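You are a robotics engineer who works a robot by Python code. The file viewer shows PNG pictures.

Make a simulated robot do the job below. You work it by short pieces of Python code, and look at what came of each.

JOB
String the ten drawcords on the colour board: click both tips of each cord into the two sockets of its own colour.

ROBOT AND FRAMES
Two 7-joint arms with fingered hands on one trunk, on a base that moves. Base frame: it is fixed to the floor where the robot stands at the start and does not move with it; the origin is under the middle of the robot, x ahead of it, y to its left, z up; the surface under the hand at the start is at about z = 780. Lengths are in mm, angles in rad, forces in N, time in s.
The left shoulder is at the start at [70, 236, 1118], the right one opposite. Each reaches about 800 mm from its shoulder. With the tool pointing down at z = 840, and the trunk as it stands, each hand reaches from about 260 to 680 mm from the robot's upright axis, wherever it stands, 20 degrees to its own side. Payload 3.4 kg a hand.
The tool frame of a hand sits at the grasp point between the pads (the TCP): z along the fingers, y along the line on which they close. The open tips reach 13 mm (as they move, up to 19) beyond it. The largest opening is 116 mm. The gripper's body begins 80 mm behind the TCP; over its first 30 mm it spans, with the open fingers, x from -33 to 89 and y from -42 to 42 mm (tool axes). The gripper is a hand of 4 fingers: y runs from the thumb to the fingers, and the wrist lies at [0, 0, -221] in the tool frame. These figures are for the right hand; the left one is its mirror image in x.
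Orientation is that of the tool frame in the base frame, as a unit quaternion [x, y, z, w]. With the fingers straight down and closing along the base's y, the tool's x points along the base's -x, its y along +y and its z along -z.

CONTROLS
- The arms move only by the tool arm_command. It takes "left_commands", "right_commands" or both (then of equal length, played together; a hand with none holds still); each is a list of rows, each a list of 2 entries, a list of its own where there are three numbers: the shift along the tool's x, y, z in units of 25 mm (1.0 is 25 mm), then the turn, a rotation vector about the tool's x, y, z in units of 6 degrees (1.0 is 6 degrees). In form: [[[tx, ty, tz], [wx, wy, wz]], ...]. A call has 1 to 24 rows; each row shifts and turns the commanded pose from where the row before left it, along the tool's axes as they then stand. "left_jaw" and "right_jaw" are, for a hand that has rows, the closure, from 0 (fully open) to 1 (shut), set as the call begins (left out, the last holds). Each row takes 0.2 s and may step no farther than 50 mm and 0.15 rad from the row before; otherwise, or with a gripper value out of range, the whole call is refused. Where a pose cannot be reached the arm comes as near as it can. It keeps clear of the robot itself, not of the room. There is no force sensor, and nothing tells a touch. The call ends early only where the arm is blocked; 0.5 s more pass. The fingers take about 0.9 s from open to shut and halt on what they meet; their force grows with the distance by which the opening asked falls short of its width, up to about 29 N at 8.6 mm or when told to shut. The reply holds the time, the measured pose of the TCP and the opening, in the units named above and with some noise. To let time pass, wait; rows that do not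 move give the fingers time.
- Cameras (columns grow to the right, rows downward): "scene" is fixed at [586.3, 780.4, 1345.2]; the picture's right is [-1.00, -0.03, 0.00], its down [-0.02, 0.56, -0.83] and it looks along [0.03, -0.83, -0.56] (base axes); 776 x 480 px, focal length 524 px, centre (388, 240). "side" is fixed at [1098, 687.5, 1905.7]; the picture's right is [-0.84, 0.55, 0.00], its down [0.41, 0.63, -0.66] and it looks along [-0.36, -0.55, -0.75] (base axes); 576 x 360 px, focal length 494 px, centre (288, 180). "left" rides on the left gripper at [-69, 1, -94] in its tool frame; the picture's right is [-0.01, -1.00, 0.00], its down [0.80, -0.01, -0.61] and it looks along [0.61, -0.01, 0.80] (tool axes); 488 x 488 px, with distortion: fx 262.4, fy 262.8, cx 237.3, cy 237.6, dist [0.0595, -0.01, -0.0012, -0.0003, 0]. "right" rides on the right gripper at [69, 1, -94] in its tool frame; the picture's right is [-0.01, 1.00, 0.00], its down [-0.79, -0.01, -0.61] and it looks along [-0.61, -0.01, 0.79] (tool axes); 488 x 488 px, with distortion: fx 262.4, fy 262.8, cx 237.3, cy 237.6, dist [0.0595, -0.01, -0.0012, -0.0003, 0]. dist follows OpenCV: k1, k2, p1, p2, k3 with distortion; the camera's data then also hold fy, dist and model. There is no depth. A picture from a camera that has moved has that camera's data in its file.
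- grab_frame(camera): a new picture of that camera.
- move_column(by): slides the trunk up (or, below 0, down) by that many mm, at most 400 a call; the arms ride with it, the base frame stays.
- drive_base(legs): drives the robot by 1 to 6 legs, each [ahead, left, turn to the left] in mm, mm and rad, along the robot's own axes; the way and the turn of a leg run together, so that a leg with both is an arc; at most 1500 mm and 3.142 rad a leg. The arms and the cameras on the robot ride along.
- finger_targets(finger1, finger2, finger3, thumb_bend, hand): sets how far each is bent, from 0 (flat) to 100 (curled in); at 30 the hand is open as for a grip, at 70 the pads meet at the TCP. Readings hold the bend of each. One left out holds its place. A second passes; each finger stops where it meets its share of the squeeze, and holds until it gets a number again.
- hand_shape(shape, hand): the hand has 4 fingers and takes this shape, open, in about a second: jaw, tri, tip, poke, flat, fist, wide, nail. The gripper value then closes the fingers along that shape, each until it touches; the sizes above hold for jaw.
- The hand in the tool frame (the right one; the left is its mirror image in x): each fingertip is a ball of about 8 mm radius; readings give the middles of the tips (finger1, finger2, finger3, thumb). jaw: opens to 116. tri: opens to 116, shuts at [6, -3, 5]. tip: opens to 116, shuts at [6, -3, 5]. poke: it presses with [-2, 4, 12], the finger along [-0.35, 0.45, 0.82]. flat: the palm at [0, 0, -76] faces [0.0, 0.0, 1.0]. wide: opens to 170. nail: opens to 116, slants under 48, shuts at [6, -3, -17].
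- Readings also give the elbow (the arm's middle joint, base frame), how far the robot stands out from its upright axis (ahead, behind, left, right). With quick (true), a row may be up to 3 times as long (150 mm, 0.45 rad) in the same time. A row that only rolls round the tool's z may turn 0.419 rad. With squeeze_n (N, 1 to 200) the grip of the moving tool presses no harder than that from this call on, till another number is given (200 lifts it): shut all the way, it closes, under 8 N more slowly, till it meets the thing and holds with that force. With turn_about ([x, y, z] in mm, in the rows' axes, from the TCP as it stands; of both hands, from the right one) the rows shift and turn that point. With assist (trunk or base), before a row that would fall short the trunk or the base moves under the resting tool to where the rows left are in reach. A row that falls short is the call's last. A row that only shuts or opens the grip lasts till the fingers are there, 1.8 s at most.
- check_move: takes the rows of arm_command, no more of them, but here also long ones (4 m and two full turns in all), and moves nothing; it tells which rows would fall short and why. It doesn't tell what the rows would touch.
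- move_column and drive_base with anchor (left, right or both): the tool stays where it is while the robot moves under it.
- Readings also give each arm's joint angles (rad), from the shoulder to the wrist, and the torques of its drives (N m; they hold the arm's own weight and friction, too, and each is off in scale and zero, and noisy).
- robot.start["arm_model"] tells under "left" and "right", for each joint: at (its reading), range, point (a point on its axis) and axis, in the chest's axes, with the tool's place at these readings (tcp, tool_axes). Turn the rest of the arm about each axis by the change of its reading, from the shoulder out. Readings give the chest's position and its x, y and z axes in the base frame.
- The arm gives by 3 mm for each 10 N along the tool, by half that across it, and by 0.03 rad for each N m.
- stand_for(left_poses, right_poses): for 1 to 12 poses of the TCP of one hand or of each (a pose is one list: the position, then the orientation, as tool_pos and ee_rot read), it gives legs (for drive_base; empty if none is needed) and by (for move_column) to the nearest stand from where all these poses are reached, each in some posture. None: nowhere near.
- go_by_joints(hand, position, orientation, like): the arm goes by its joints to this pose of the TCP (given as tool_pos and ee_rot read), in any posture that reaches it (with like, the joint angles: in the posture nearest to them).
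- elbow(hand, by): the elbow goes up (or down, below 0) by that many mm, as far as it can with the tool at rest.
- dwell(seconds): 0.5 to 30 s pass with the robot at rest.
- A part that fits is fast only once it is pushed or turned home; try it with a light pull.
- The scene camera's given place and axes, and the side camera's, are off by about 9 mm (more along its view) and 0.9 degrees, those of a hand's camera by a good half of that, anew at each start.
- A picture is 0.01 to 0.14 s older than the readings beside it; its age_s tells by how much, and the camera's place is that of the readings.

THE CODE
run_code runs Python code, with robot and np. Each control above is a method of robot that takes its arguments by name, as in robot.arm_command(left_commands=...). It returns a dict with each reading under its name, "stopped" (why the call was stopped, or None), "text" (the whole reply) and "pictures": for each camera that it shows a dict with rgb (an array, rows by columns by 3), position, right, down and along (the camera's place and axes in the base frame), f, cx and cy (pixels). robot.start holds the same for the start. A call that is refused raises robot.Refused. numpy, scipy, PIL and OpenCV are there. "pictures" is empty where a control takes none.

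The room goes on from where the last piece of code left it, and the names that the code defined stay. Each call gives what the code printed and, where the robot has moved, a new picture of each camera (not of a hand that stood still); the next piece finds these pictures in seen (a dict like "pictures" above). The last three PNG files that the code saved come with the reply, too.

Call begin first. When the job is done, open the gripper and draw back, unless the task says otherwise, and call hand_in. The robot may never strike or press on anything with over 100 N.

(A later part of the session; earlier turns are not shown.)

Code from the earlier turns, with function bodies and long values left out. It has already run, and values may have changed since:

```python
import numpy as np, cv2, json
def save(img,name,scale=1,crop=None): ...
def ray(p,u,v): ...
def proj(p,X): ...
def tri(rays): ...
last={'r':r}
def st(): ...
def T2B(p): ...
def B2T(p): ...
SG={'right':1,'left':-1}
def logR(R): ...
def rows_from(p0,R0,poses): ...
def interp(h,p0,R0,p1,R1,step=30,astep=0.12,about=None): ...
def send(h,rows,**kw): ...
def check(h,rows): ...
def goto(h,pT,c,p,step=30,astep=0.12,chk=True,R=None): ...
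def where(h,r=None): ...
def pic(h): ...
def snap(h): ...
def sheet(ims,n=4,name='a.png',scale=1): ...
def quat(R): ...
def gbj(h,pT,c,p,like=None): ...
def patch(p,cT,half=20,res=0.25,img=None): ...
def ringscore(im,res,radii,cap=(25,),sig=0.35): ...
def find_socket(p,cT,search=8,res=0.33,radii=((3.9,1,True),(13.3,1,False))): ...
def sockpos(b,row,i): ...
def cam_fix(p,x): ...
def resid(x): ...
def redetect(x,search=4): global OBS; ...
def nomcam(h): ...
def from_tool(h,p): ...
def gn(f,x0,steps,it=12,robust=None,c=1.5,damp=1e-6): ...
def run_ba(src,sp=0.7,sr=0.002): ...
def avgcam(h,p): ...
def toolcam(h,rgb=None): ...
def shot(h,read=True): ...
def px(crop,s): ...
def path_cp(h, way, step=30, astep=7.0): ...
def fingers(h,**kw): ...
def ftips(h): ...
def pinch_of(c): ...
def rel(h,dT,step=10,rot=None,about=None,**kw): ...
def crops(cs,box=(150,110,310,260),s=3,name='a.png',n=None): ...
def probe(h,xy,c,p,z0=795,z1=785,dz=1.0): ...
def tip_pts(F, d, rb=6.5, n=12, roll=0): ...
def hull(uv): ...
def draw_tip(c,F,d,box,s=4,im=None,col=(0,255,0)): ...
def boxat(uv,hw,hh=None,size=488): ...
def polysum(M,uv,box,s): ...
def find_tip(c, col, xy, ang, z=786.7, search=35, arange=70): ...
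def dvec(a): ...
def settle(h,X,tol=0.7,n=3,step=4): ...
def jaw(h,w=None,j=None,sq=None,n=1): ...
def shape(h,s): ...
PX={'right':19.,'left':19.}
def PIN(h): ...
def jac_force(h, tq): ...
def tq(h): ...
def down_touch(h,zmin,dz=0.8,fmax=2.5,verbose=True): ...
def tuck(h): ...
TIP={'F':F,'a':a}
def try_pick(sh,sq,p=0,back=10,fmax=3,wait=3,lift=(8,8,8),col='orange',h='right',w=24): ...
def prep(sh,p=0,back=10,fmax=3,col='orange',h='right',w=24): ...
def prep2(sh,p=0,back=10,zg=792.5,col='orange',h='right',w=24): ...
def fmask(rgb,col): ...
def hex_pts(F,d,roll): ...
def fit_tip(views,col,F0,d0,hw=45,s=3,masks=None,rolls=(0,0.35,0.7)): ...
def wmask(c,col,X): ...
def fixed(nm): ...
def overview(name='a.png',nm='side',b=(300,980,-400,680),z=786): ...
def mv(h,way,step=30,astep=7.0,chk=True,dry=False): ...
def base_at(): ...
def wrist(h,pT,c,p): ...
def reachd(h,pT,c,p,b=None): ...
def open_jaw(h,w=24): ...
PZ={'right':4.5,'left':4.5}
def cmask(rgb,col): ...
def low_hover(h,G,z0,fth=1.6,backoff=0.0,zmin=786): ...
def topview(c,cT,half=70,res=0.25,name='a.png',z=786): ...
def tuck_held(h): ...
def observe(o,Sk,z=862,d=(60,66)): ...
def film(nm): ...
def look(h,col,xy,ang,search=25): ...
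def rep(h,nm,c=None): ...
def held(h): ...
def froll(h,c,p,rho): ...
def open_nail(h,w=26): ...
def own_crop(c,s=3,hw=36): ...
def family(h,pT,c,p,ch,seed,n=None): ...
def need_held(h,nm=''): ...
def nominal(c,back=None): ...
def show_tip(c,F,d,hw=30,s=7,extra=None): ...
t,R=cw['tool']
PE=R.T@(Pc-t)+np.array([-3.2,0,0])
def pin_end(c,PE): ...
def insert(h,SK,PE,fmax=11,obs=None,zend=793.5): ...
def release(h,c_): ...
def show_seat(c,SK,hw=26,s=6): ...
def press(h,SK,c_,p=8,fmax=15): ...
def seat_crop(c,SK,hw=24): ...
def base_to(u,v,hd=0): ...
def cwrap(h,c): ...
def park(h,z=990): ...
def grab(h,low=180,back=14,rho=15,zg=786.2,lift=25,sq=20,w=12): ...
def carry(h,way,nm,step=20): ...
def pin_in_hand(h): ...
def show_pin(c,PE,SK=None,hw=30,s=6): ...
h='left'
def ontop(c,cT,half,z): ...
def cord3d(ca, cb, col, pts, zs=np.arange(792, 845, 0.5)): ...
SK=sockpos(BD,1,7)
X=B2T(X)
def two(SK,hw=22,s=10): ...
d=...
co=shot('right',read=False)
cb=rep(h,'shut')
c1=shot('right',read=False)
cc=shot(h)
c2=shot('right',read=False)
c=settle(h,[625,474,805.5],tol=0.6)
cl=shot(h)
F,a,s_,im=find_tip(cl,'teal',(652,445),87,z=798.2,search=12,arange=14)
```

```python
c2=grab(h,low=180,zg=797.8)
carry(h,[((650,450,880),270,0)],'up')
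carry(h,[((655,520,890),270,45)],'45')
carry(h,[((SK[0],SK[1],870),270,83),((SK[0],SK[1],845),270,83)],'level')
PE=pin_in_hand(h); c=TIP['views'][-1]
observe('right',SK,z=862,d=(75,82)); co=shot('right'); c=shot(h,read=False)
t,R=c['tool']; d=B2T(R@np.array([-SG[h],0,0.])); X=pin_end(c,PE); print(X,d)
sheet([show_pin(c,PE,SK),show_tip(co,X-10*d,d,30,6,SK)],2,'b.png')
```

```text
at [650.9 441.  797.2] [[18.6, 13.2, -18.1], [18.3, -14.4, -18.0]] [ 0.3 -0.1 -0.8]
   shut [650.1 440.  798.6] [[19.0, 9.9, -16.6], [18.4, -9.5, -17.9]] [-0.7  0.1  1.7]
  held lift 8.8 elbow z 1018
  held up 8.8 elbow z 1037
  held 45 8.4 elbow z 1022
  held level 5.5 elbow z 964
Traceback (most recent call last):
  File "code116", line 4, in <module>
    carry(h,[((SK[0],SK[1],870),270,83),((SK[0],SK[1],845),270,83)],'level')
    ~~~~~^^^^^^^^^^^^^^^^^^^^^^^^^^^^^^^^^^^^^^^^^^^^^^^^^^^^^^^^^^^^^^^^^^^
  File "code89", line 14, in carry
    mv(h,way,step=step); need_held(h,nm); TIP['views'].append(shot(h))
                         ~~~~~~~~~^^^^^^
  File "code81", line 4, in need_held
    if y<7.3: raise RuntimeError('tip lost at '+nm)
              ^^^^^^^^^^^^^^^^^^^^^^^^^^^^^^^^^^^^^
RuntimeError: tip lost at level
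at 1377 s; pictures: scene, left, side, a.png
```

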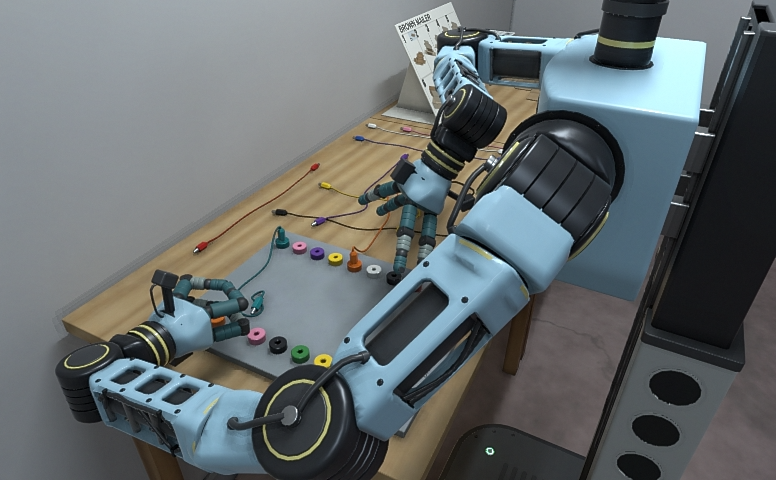

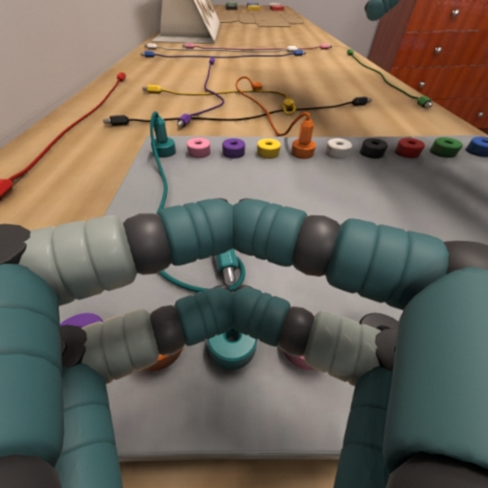

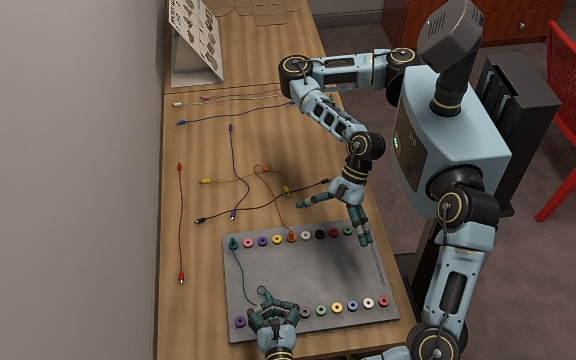

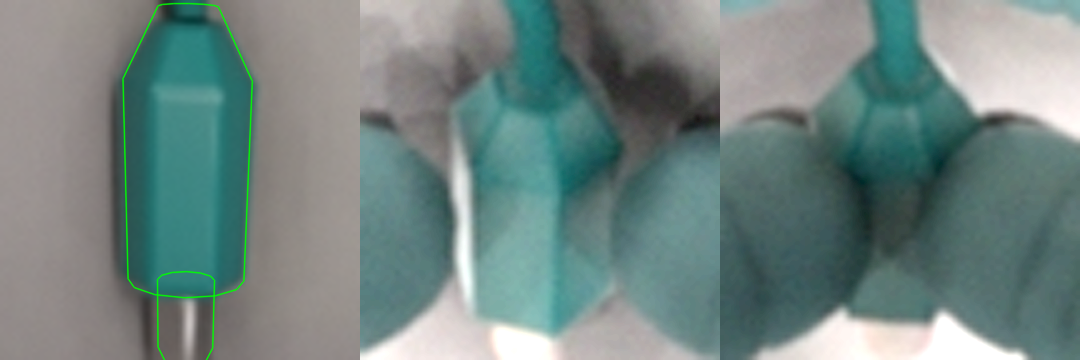

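```python
mv(h,[((660,560,900),270,45),((660,510,890),270,0)]); open_nail(h,26); mv(h,[((662,520,860),270,0)])
cl=shot(h); topview(cl,(670,500),half=60,z=798,res=0.25,name='a.png')
```

```text
at 1383 s; pictures: scene, left, side, a.png
```

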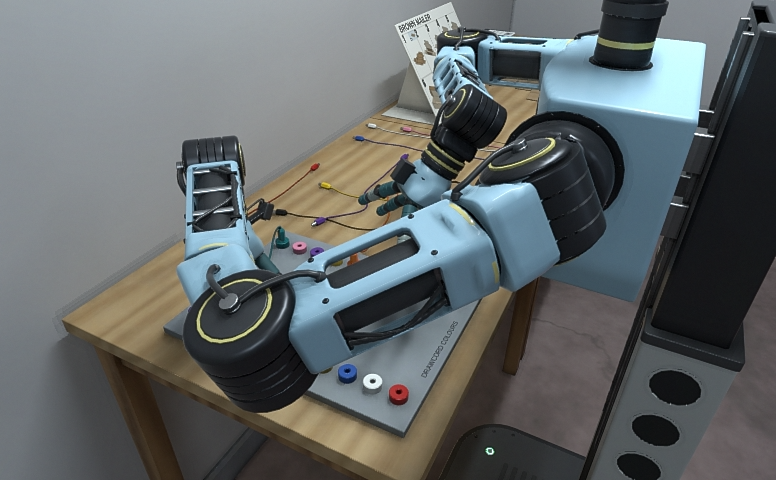

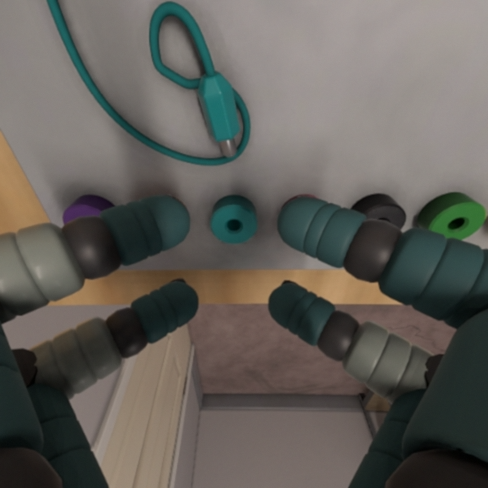

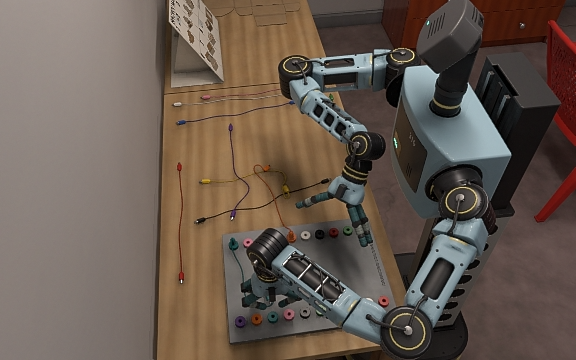

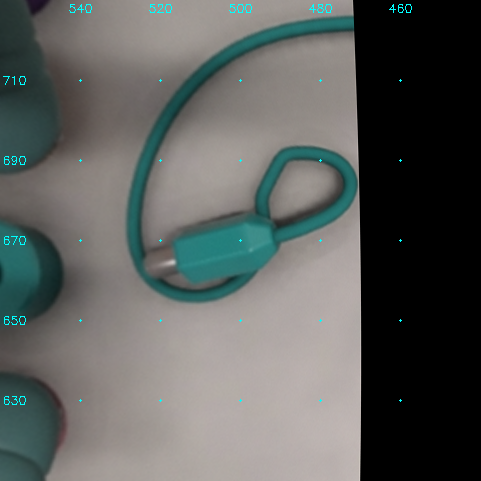

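```python
mv(h,[((668,500,880),180,0),((672,487,845),105,-5)]); c2=shot(h)
def pick_px(c,X): return proj(c,T2B(X))[0]
ims=[]
for cc in (cl,c2):
    b=boxat(pick_px(cc,[671,495,800]),45); im=cv2.resize(np.ascontiguousarray(cc['rgb'][b[1]:b[3],b[0]:b[2]]),None,fx=6,fy=6,interpolation=cv2.INTER_CUBIC); ims.append(im); print(b)
sheet(ims,2,'a.png'); topview(c2,(670,500),half=40,z=802,res=0.15,name='b.png')
```

```text
[165  41 255 131]
[192  91 282 181]
at 1389 s; pictures: scene, left, side, a.png, b.png
```

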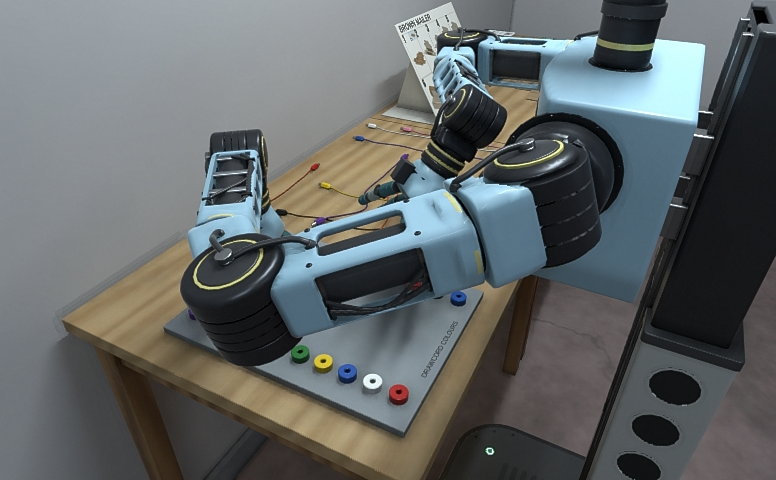

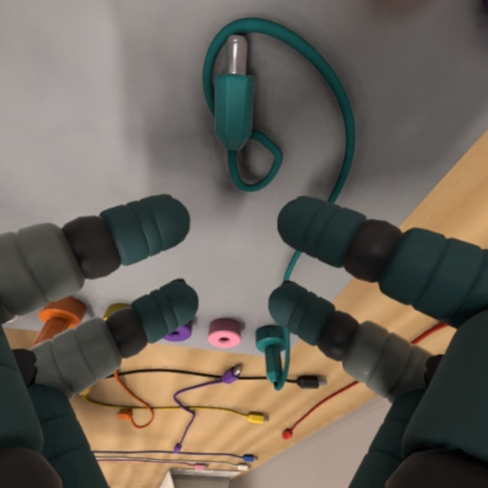

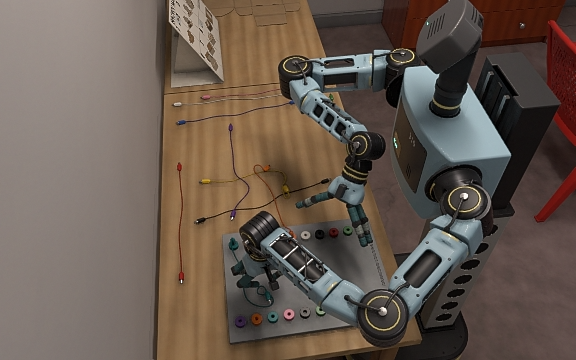

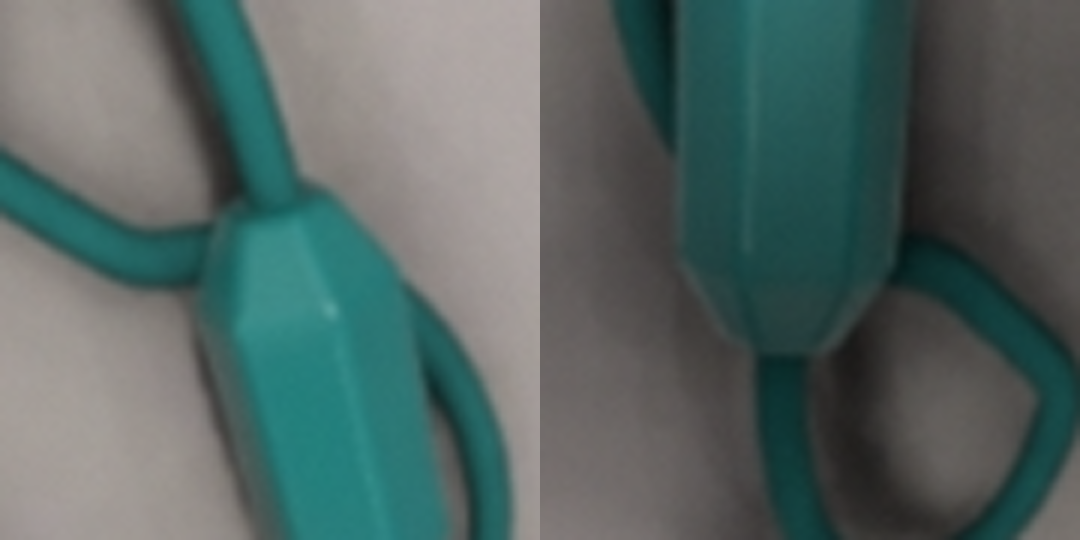

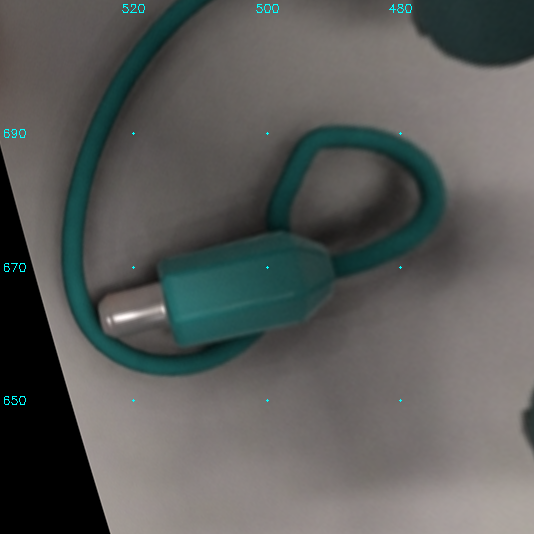

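```python
jaw(h,12,sq=200); st(); PZ[h]=-9.; PX[h]=19.
G=np.array([671.8,485.3,0]); mv(h,[(G+[0,0,815],105,-5)],step=10); c=settle(h,G+[0,0,799.5],tol=0.6); TIP['t0']=tq(h); ca=rep(h,'at',c)
jaw(h,j=1,sq=15); st(); cb=rep(h,'shut'); c1=shot('right',read=False)
rel(h,[0,0,12],step=3); cc=shot(h); rep(h,'up',cc); c2=shot('right',read=False)
crops([ca,cb,cc],box=(160,110,310,260),s=3)
def ocrop(c,X,hw=50,s=5):
    b=boxat(proj(c,T2B(X))[0],hw); im=cv2.resize(np.ascontiguousarray(c['rgb'][b[1]:b[3],b[0]:b[2]]),None,fx=s,fy=s,interpolation=cv2.INTER_CUBIC).astype(np.float32)
    im=(np.clip(im/max(110,np.percentile(im,99)),0,1)**0.85*255).astype(np.uint8)
    return np.ascontiguousarray(im[::-1,::-1]) if c['down'][2]>0 else im
sheet([ocrop(c,G+[0,0,805]) for c in (c1,c2)],2,'b.png')
```

```text
at [671.2 485.3 798.8] [[-19.2, 13.4, -17.9], [-20.0, -14.0, -17.7]] [0. 0. 0.]
   shut [671.2 485.3 798.8] [[-18.7, 8.4, -17.0], [-19.1, -5.5, -17.2]] [-0.2  0.1  0.2]
   up [671.6 484.8 812.1] [[-18.7, 8.4, -17.0], [-19.1, -5.5, -17.2]] [-0.   0.1  0.1]
at 1400 s; pictures: scene, left, side, a.png, b.png
```

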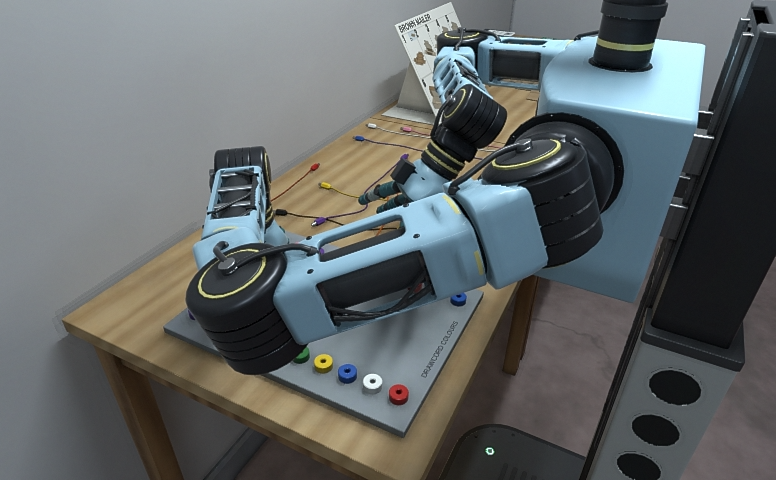

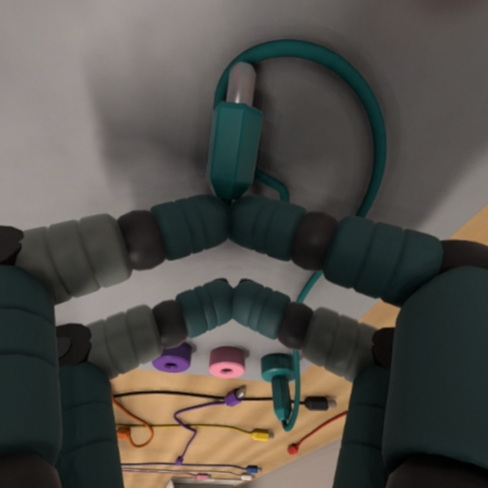

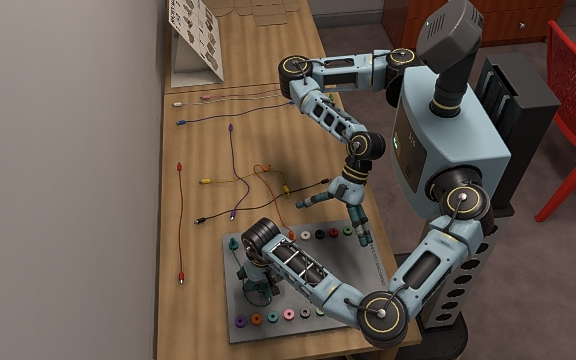

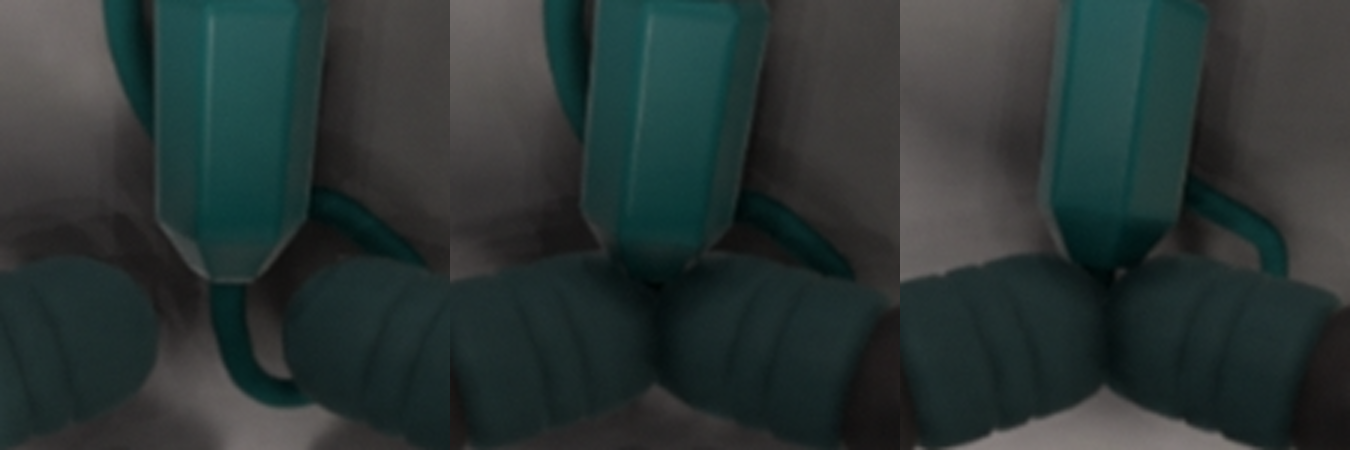

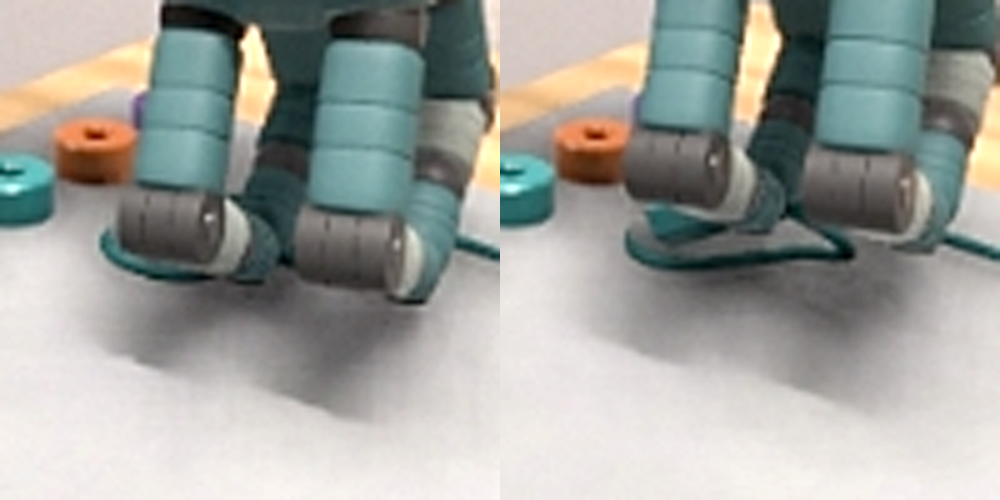

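```python
rel(h,[0,0,38],step=4); st(); ca=shot(h); rep(h,'up',ca)
observe('right',np.array([665,510,0]),z=862,d=(75,82)); c1=shot('right'); cb=shot(h,read=False); rep(h,'up',cb)
crops([ca,cb],box=(160,80,310,230),s=3); sheet([ocrop(c1,where(h)[0]+[0,10,-10],50,8)],1,'b.png')
```

```text
up [671.9 484.9 849. ] [[-18.7, 8.4, -17.0], [-19.1, -5.5, -17.2]] [-0.2  0.2 -0.2]
   up [671.9 485.  849. ] [[-18.7, 8.4, -17.0], [-19.1, -5.5, -17.2]] [-0.1  0.2 -0.3]
at 1406 s; pictures: scene, right, left, side, a.png, b.png
```

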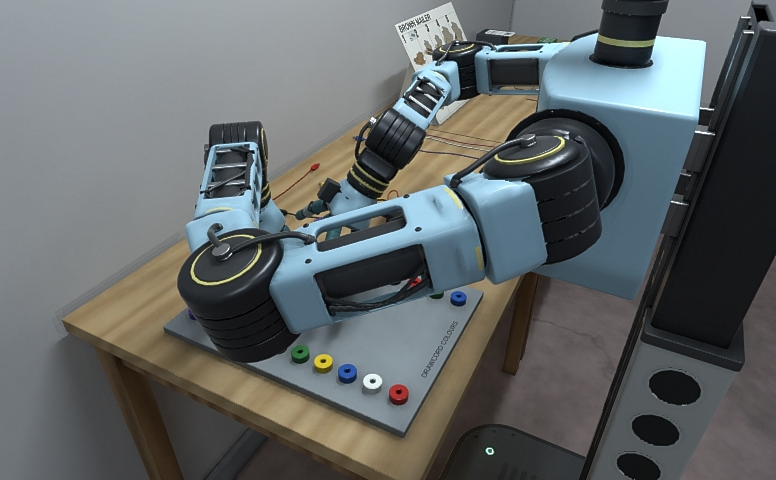

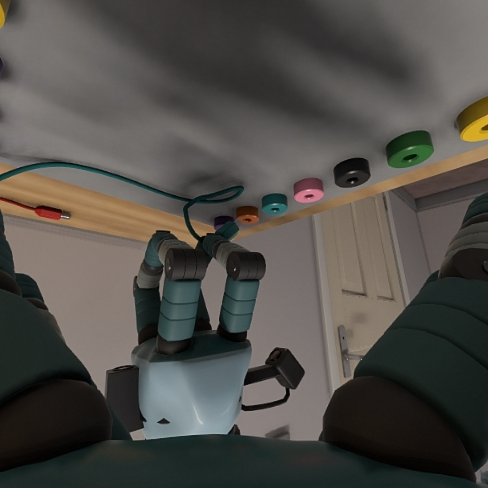

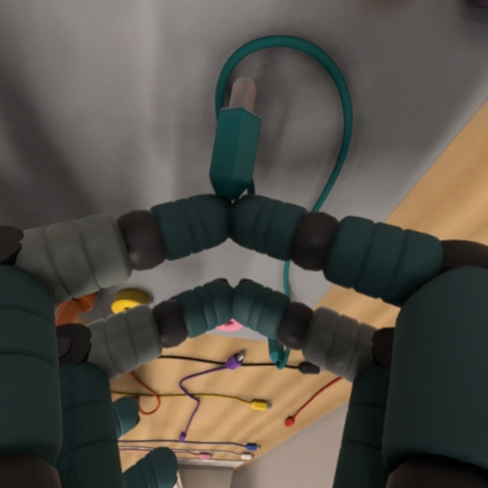

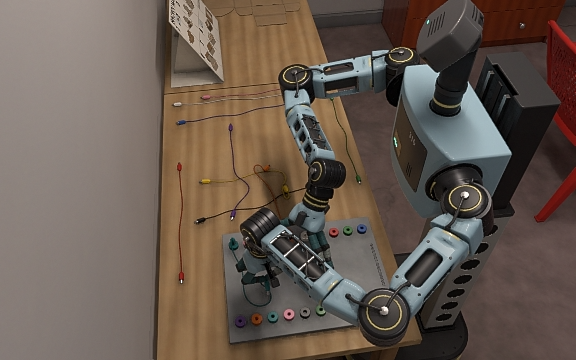

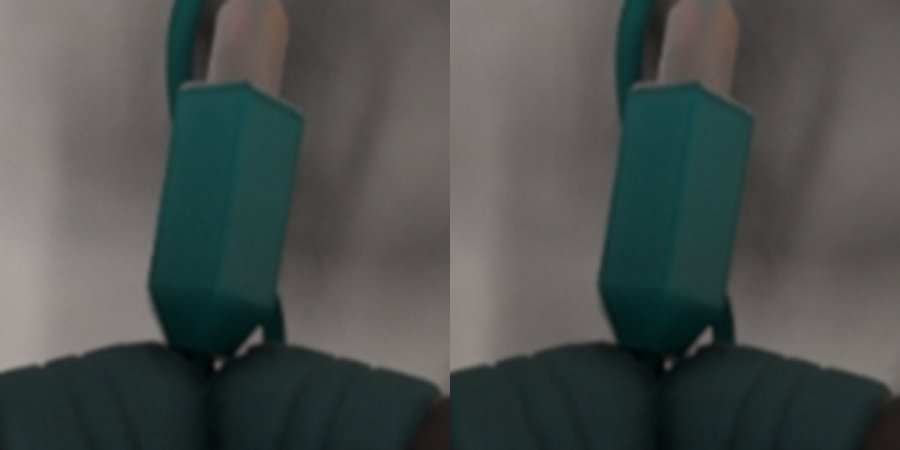

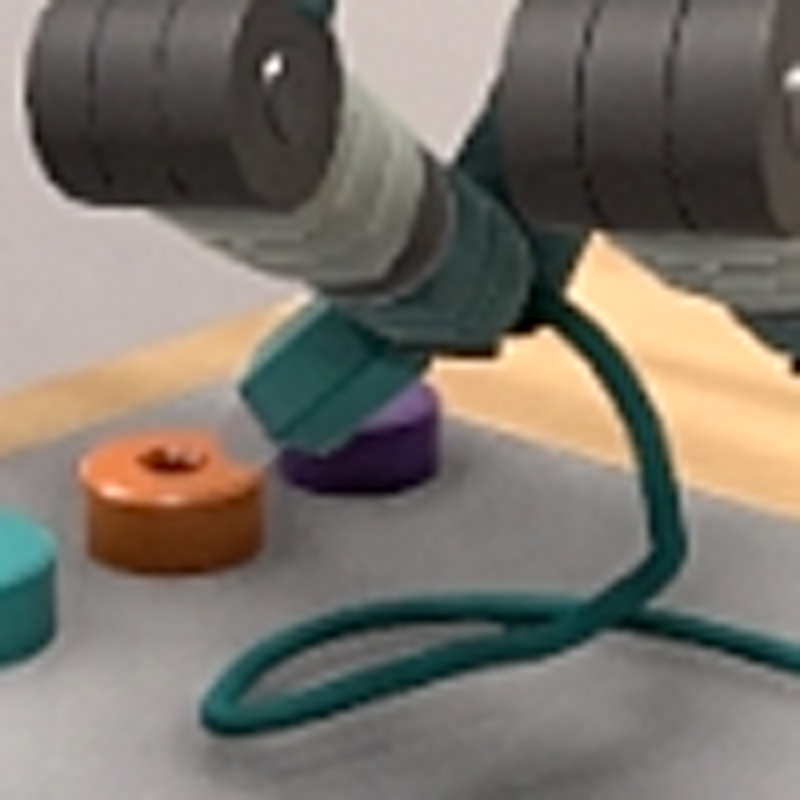

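```python
print(mv(h,[((SK[0],SK[1]-25,870),90,-25),((SK[0],SK[1]-25,860),90,-45),((SK[0],SK[1],830),90,-45)],dry=True))
mv(h,[((SK[0],SK[1]-25,870),90,-25),((SK[0],SK[1]-25,862),90,-45)],step=15,astep=5)
rel('right',[0,40,-8],step=15); st(); c1=shot('right'); cb=shot(h,read=False); rep(h,'up',cb)
crops([cb],box=(140,50,340,250),s=3); sheet([ocrop(c1,where(h)[0]+[0,10,-20],50,8)],1,'b.png')
```

```text
True
   up [661.4 535.8 863. ] [[-19.5, 6.8, -16.1], [-19.3, -4.5, -16.2]] [ 0.7 -0.8 -1.3]
at 1411 s; pictures: scene, right, left, side, a.png, b.png
```

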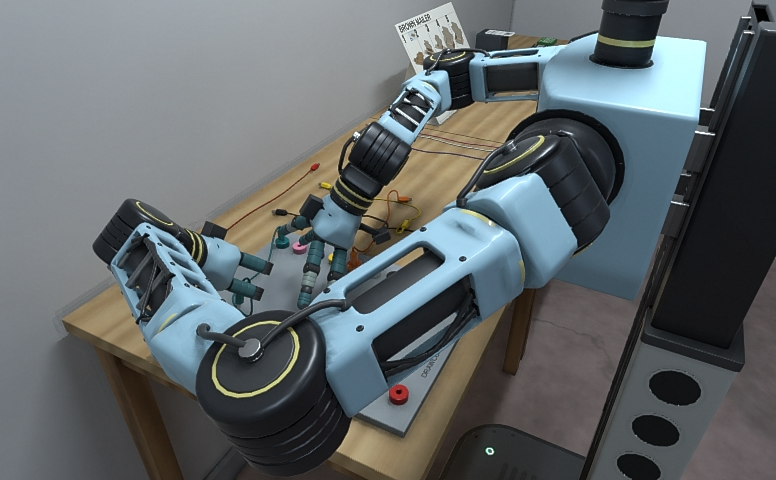

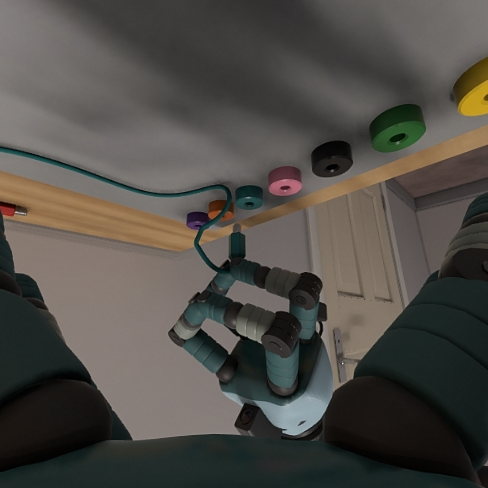

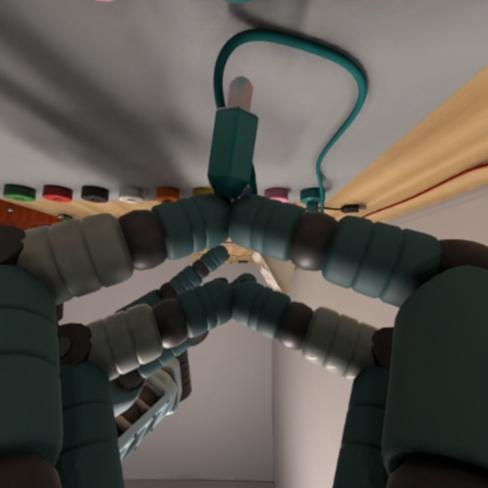

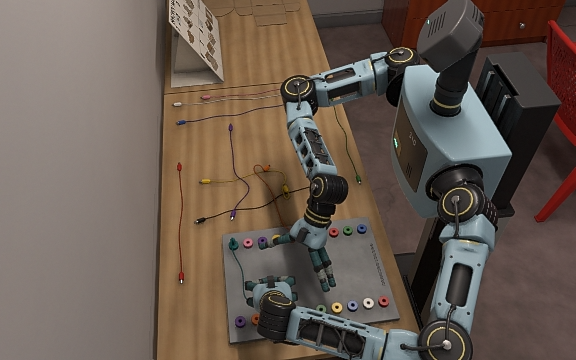

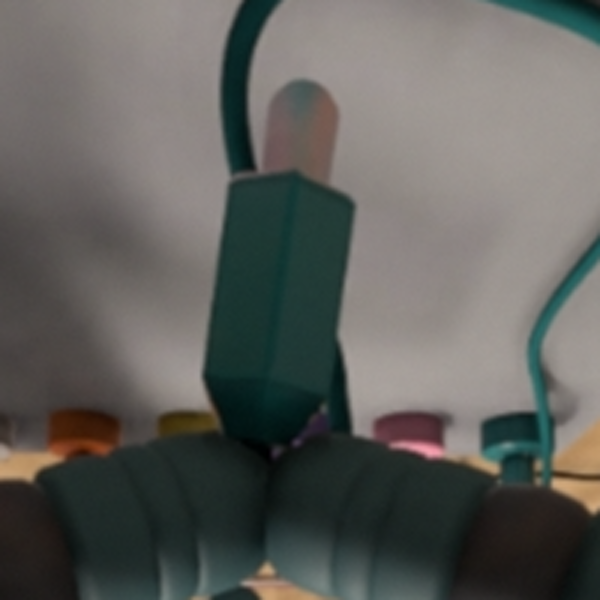

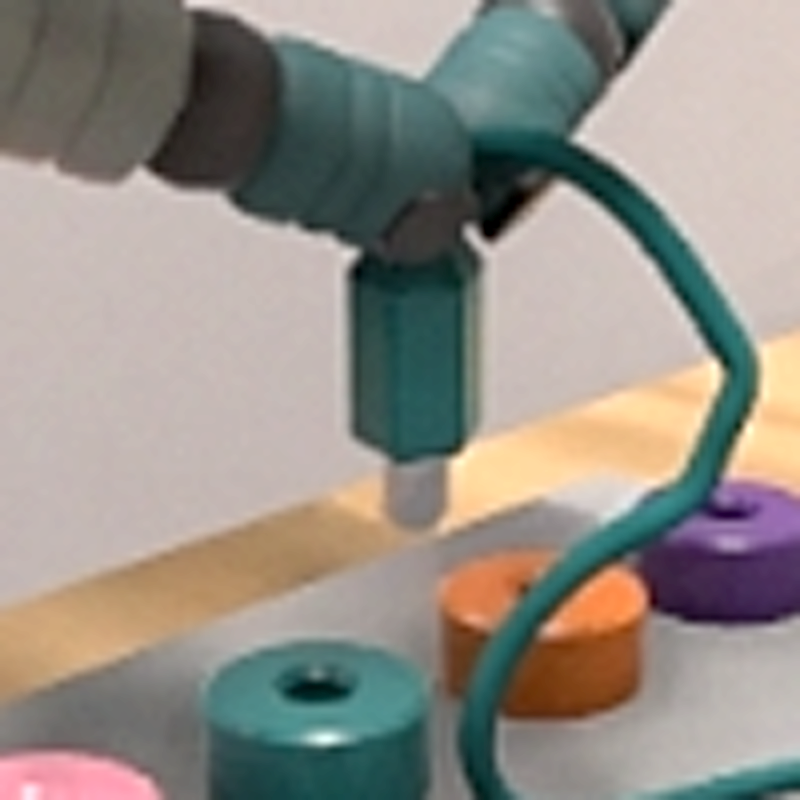

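```python
def uncrop(c,X,x,y,hw=50,s=5):
    b=boxat(proj(c,T2B(X))[0],hw); n=2*hw*s
    if c['down'][2]>0: x,y=n-1-x,n-1-y
    return b[0]+(x+0.5)/s-0.5,b[1]+(y+0.5)/s-0.5
X0=where(h)[0]+[0,10,-20]
def T2(o,r): 
    X,e=tri([ray(cb,140+(o[0]+.5)/3-.5,50+(o[1]+.5)/3-.5),ray(c1,*uncrop(c1,X0,r[0],r[1],50,8))]); return B2T(X),e[0]
D,e1=T2((303,115),(414,500)); S,e2=T2((270,372),(415,275)); print(D,e1,S,e2,np.linalg.norm(D-S),(D-S)/np.linalg.norm(D-S))
t,R=cb['tool']; print(R.T@(T2B(D)-t),R.T@(T2B(S)-t))
print(find_socket(c1,SK+[0,0,1])[:2])
```

```text
[663.321 545.186 830.816] 1.1104202489831447 [660.237 541.699 855.618] 1.2166880518181311 25.234379215157773 [ 0.122  0.138 -0.983]
[-48.364  -1.882   7.195] [-28.386   1.171  -7.915]
(array([663.007, 558.981, 805.556]), 8.906988143920898)
at 1411 s; pictures: none, as the robot has not moved
```

```python
Dt=R.T@(T2B(D)-t); St=R.T@(T2B(S)-t); d=(D-S)/np.linalg.norm(D-S)
rv=np.cross(d,[0,0,-1.]); rv=rv/np.linalg.norm(rv)*np.arcsin(np.linalg.norm(rv))
rel(h,[SK[0]-D[0],SK[1]-D[1],0],step=6,rot=rv,about=Dt); c=shot(h); x=pin_end(c,Dt); print(x,where(h))
rel(h,[SK[0]-x[0],SK[1]-x[1],814-x[2]],step=4); cb=shot(h); c1=shot('right',read=False); print(pin_end(cb,Dt),pin_end(cb,St),last['r']['left_elbow'])
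def both(cb,c1,SK,hw=(75,36),n=540):
    return [ocrop(c,SK+[0,0,16],w,n/2/w) for c,w in zip((cb,c1),hw)]
sheet(both(cb,c1,SK),2,'a.png')
```

```text
[660.781 560.927 829.028] (array([662. , 554.9, 863.7]), np.float64(89.5), np.float64(-52.5))
[661.511 560.438 814.938] [661.561 560.281 840.172] [679.9, 526.6, 1029.0]
at 1414 s; pictures: scene, left, side, a.png
```

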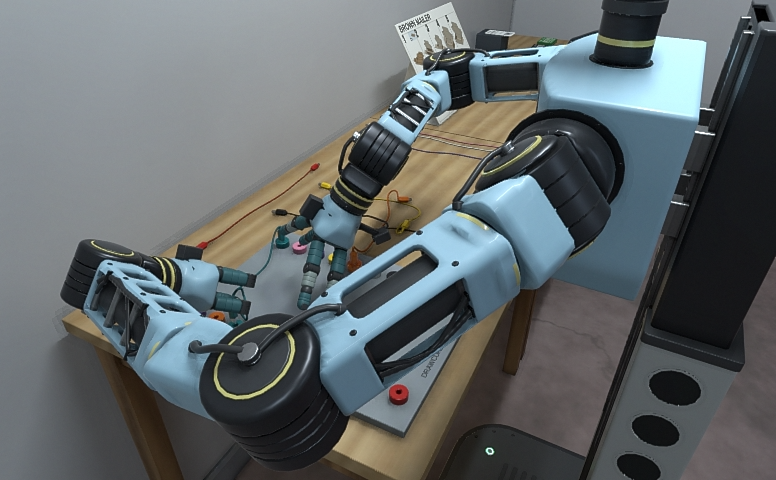

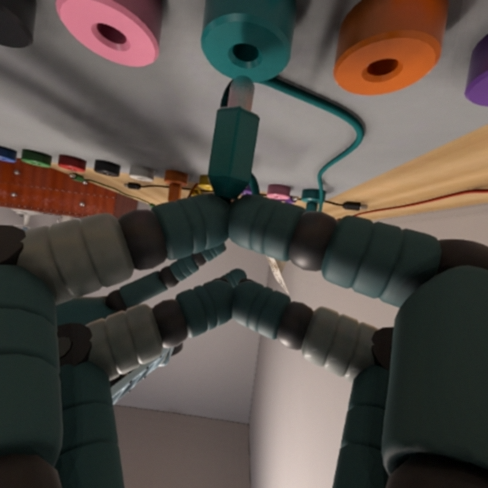

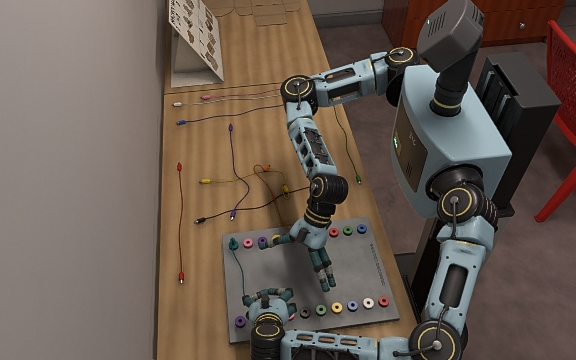

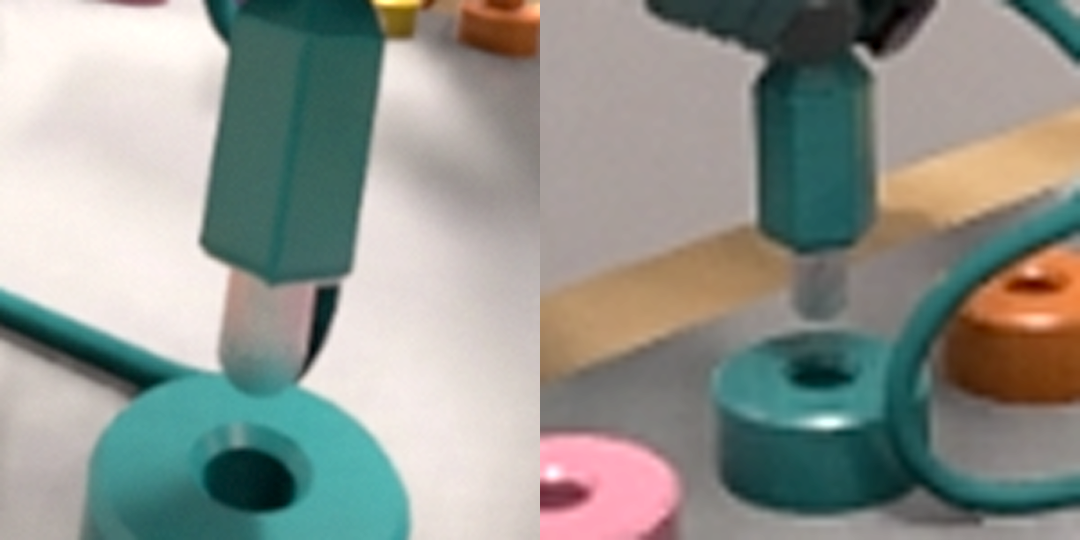

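```python
TIP['t0']=tq(h); log=[]; ims=[]
rel(h,[0,0,-4],step=2)
for k in range(20):
    rel(h,[0,0,-1.5]); c=shot(h); f=jac_force(h,tq(h)-TIP['t0']); x=pin_end(c,Dt); log.append((round(float(x[2]-3.2),1),f.round(1).tolist()))
    if k%2==0 or f[2]>13: ims.append(ocrop(shot('right',read=False),SK+[0,0,16],30,4))
    if f[2]>13 or x[2]-3.2<788: break
for l in log: print(l)
print(x,c['tips'][[0,3]]); sheet(ims,4,'a.png')
```

```text
(806.8, [-0.0, 0.6, 0.6])
(804.8, [-0.0, 0.5, 0.4])
(802.4, [0.0, 0.1, 0.3])
(802.4, [-0.2, 0.6, 2.3])
(800.6, [0.0, 1.0, 0.7])
(800.0, [-0.6, 0.6, 3.3])
(799.3, [-0.7, 1.0, 5.4])
(798.5, [-0.7, 0.7, 6.7])
(796.8, [-0.7, 0.3, 6.3])
(795.3, [-0.6, 0.5, 6.5])
(793.6, [-0.5, 0.7, 6.9])
(793.4, [-0.2, -0.1, 10.9])
(793.3, [-0.5, 0.2, 13.6])
[661.271 558.817 796.534] [[-19.    6.9 -18.2]
 [-19.5  -4.8 -17.7]]
at 1429 s; pictures: scene, left, side, a.png
```

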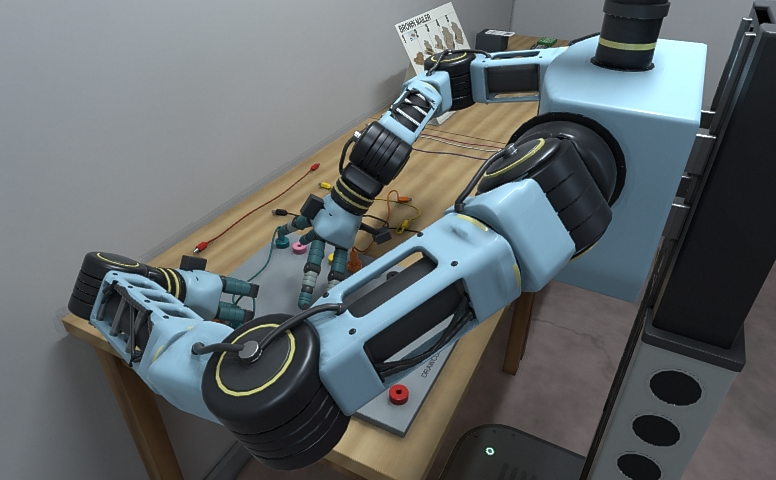

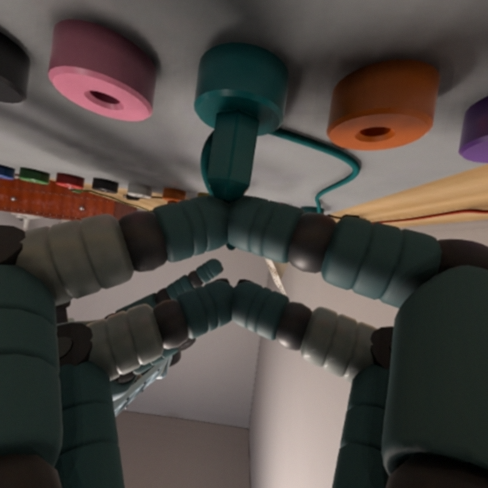

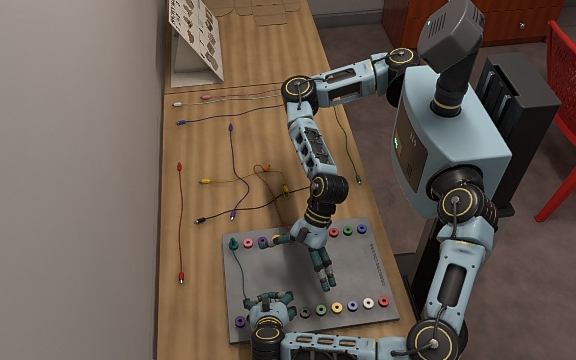

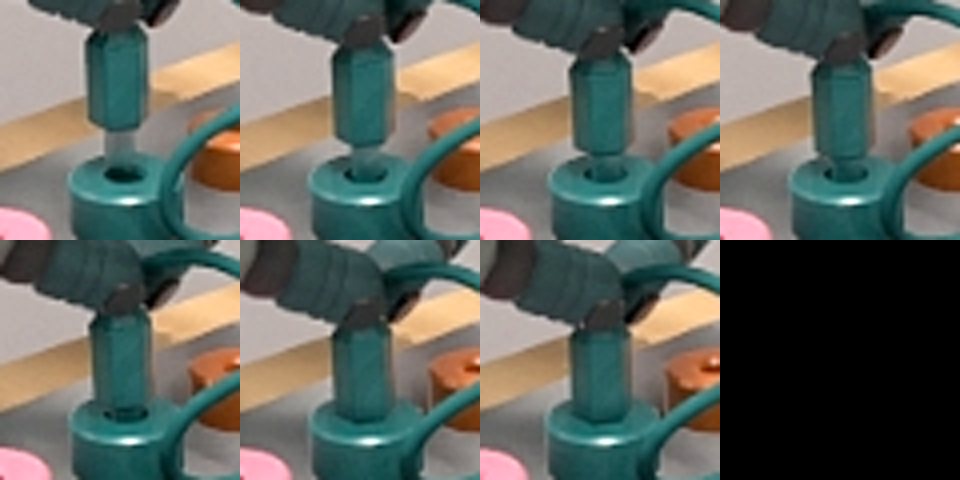

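```python
log=[]
rel(h,[0,0,6],step=3)
for k in range(6):
    c=shot(h); f=jac_force(h,tq(h)-TIP['t0']); log.append((round(float(pin_end(c,Dt)[2]-3.2),1),f.round(1).tolist()))
    if f[2]<-2.5: break
    rel(h,[0,0,1.2])
print(log); i0=ocrop(c,SK+[0,0,12],60,3)
rel(h,[0,0,f[2]/2.3]); jaw(h,20,sq=200); st(); rel(h,[0,12,12],step=5); c=shot(h); i1=ocrop(c,SK+[0,0,12],60,3); i2=ocrop(shot('right',read=False),SK+[0,0,12],30,6)
rel(h,[0,20,45],step=12)
sheet([i0,i1,i2],3,'a.png')
```

```text
[(793.9, [0.1, -0.3, 1.2]), (794.9, [-0.8, 0.6, -1.5]), (796.2, [-0.7, 0.6, -3.8])]
at 1439 s; pictures: scene, left, side, a.png
```

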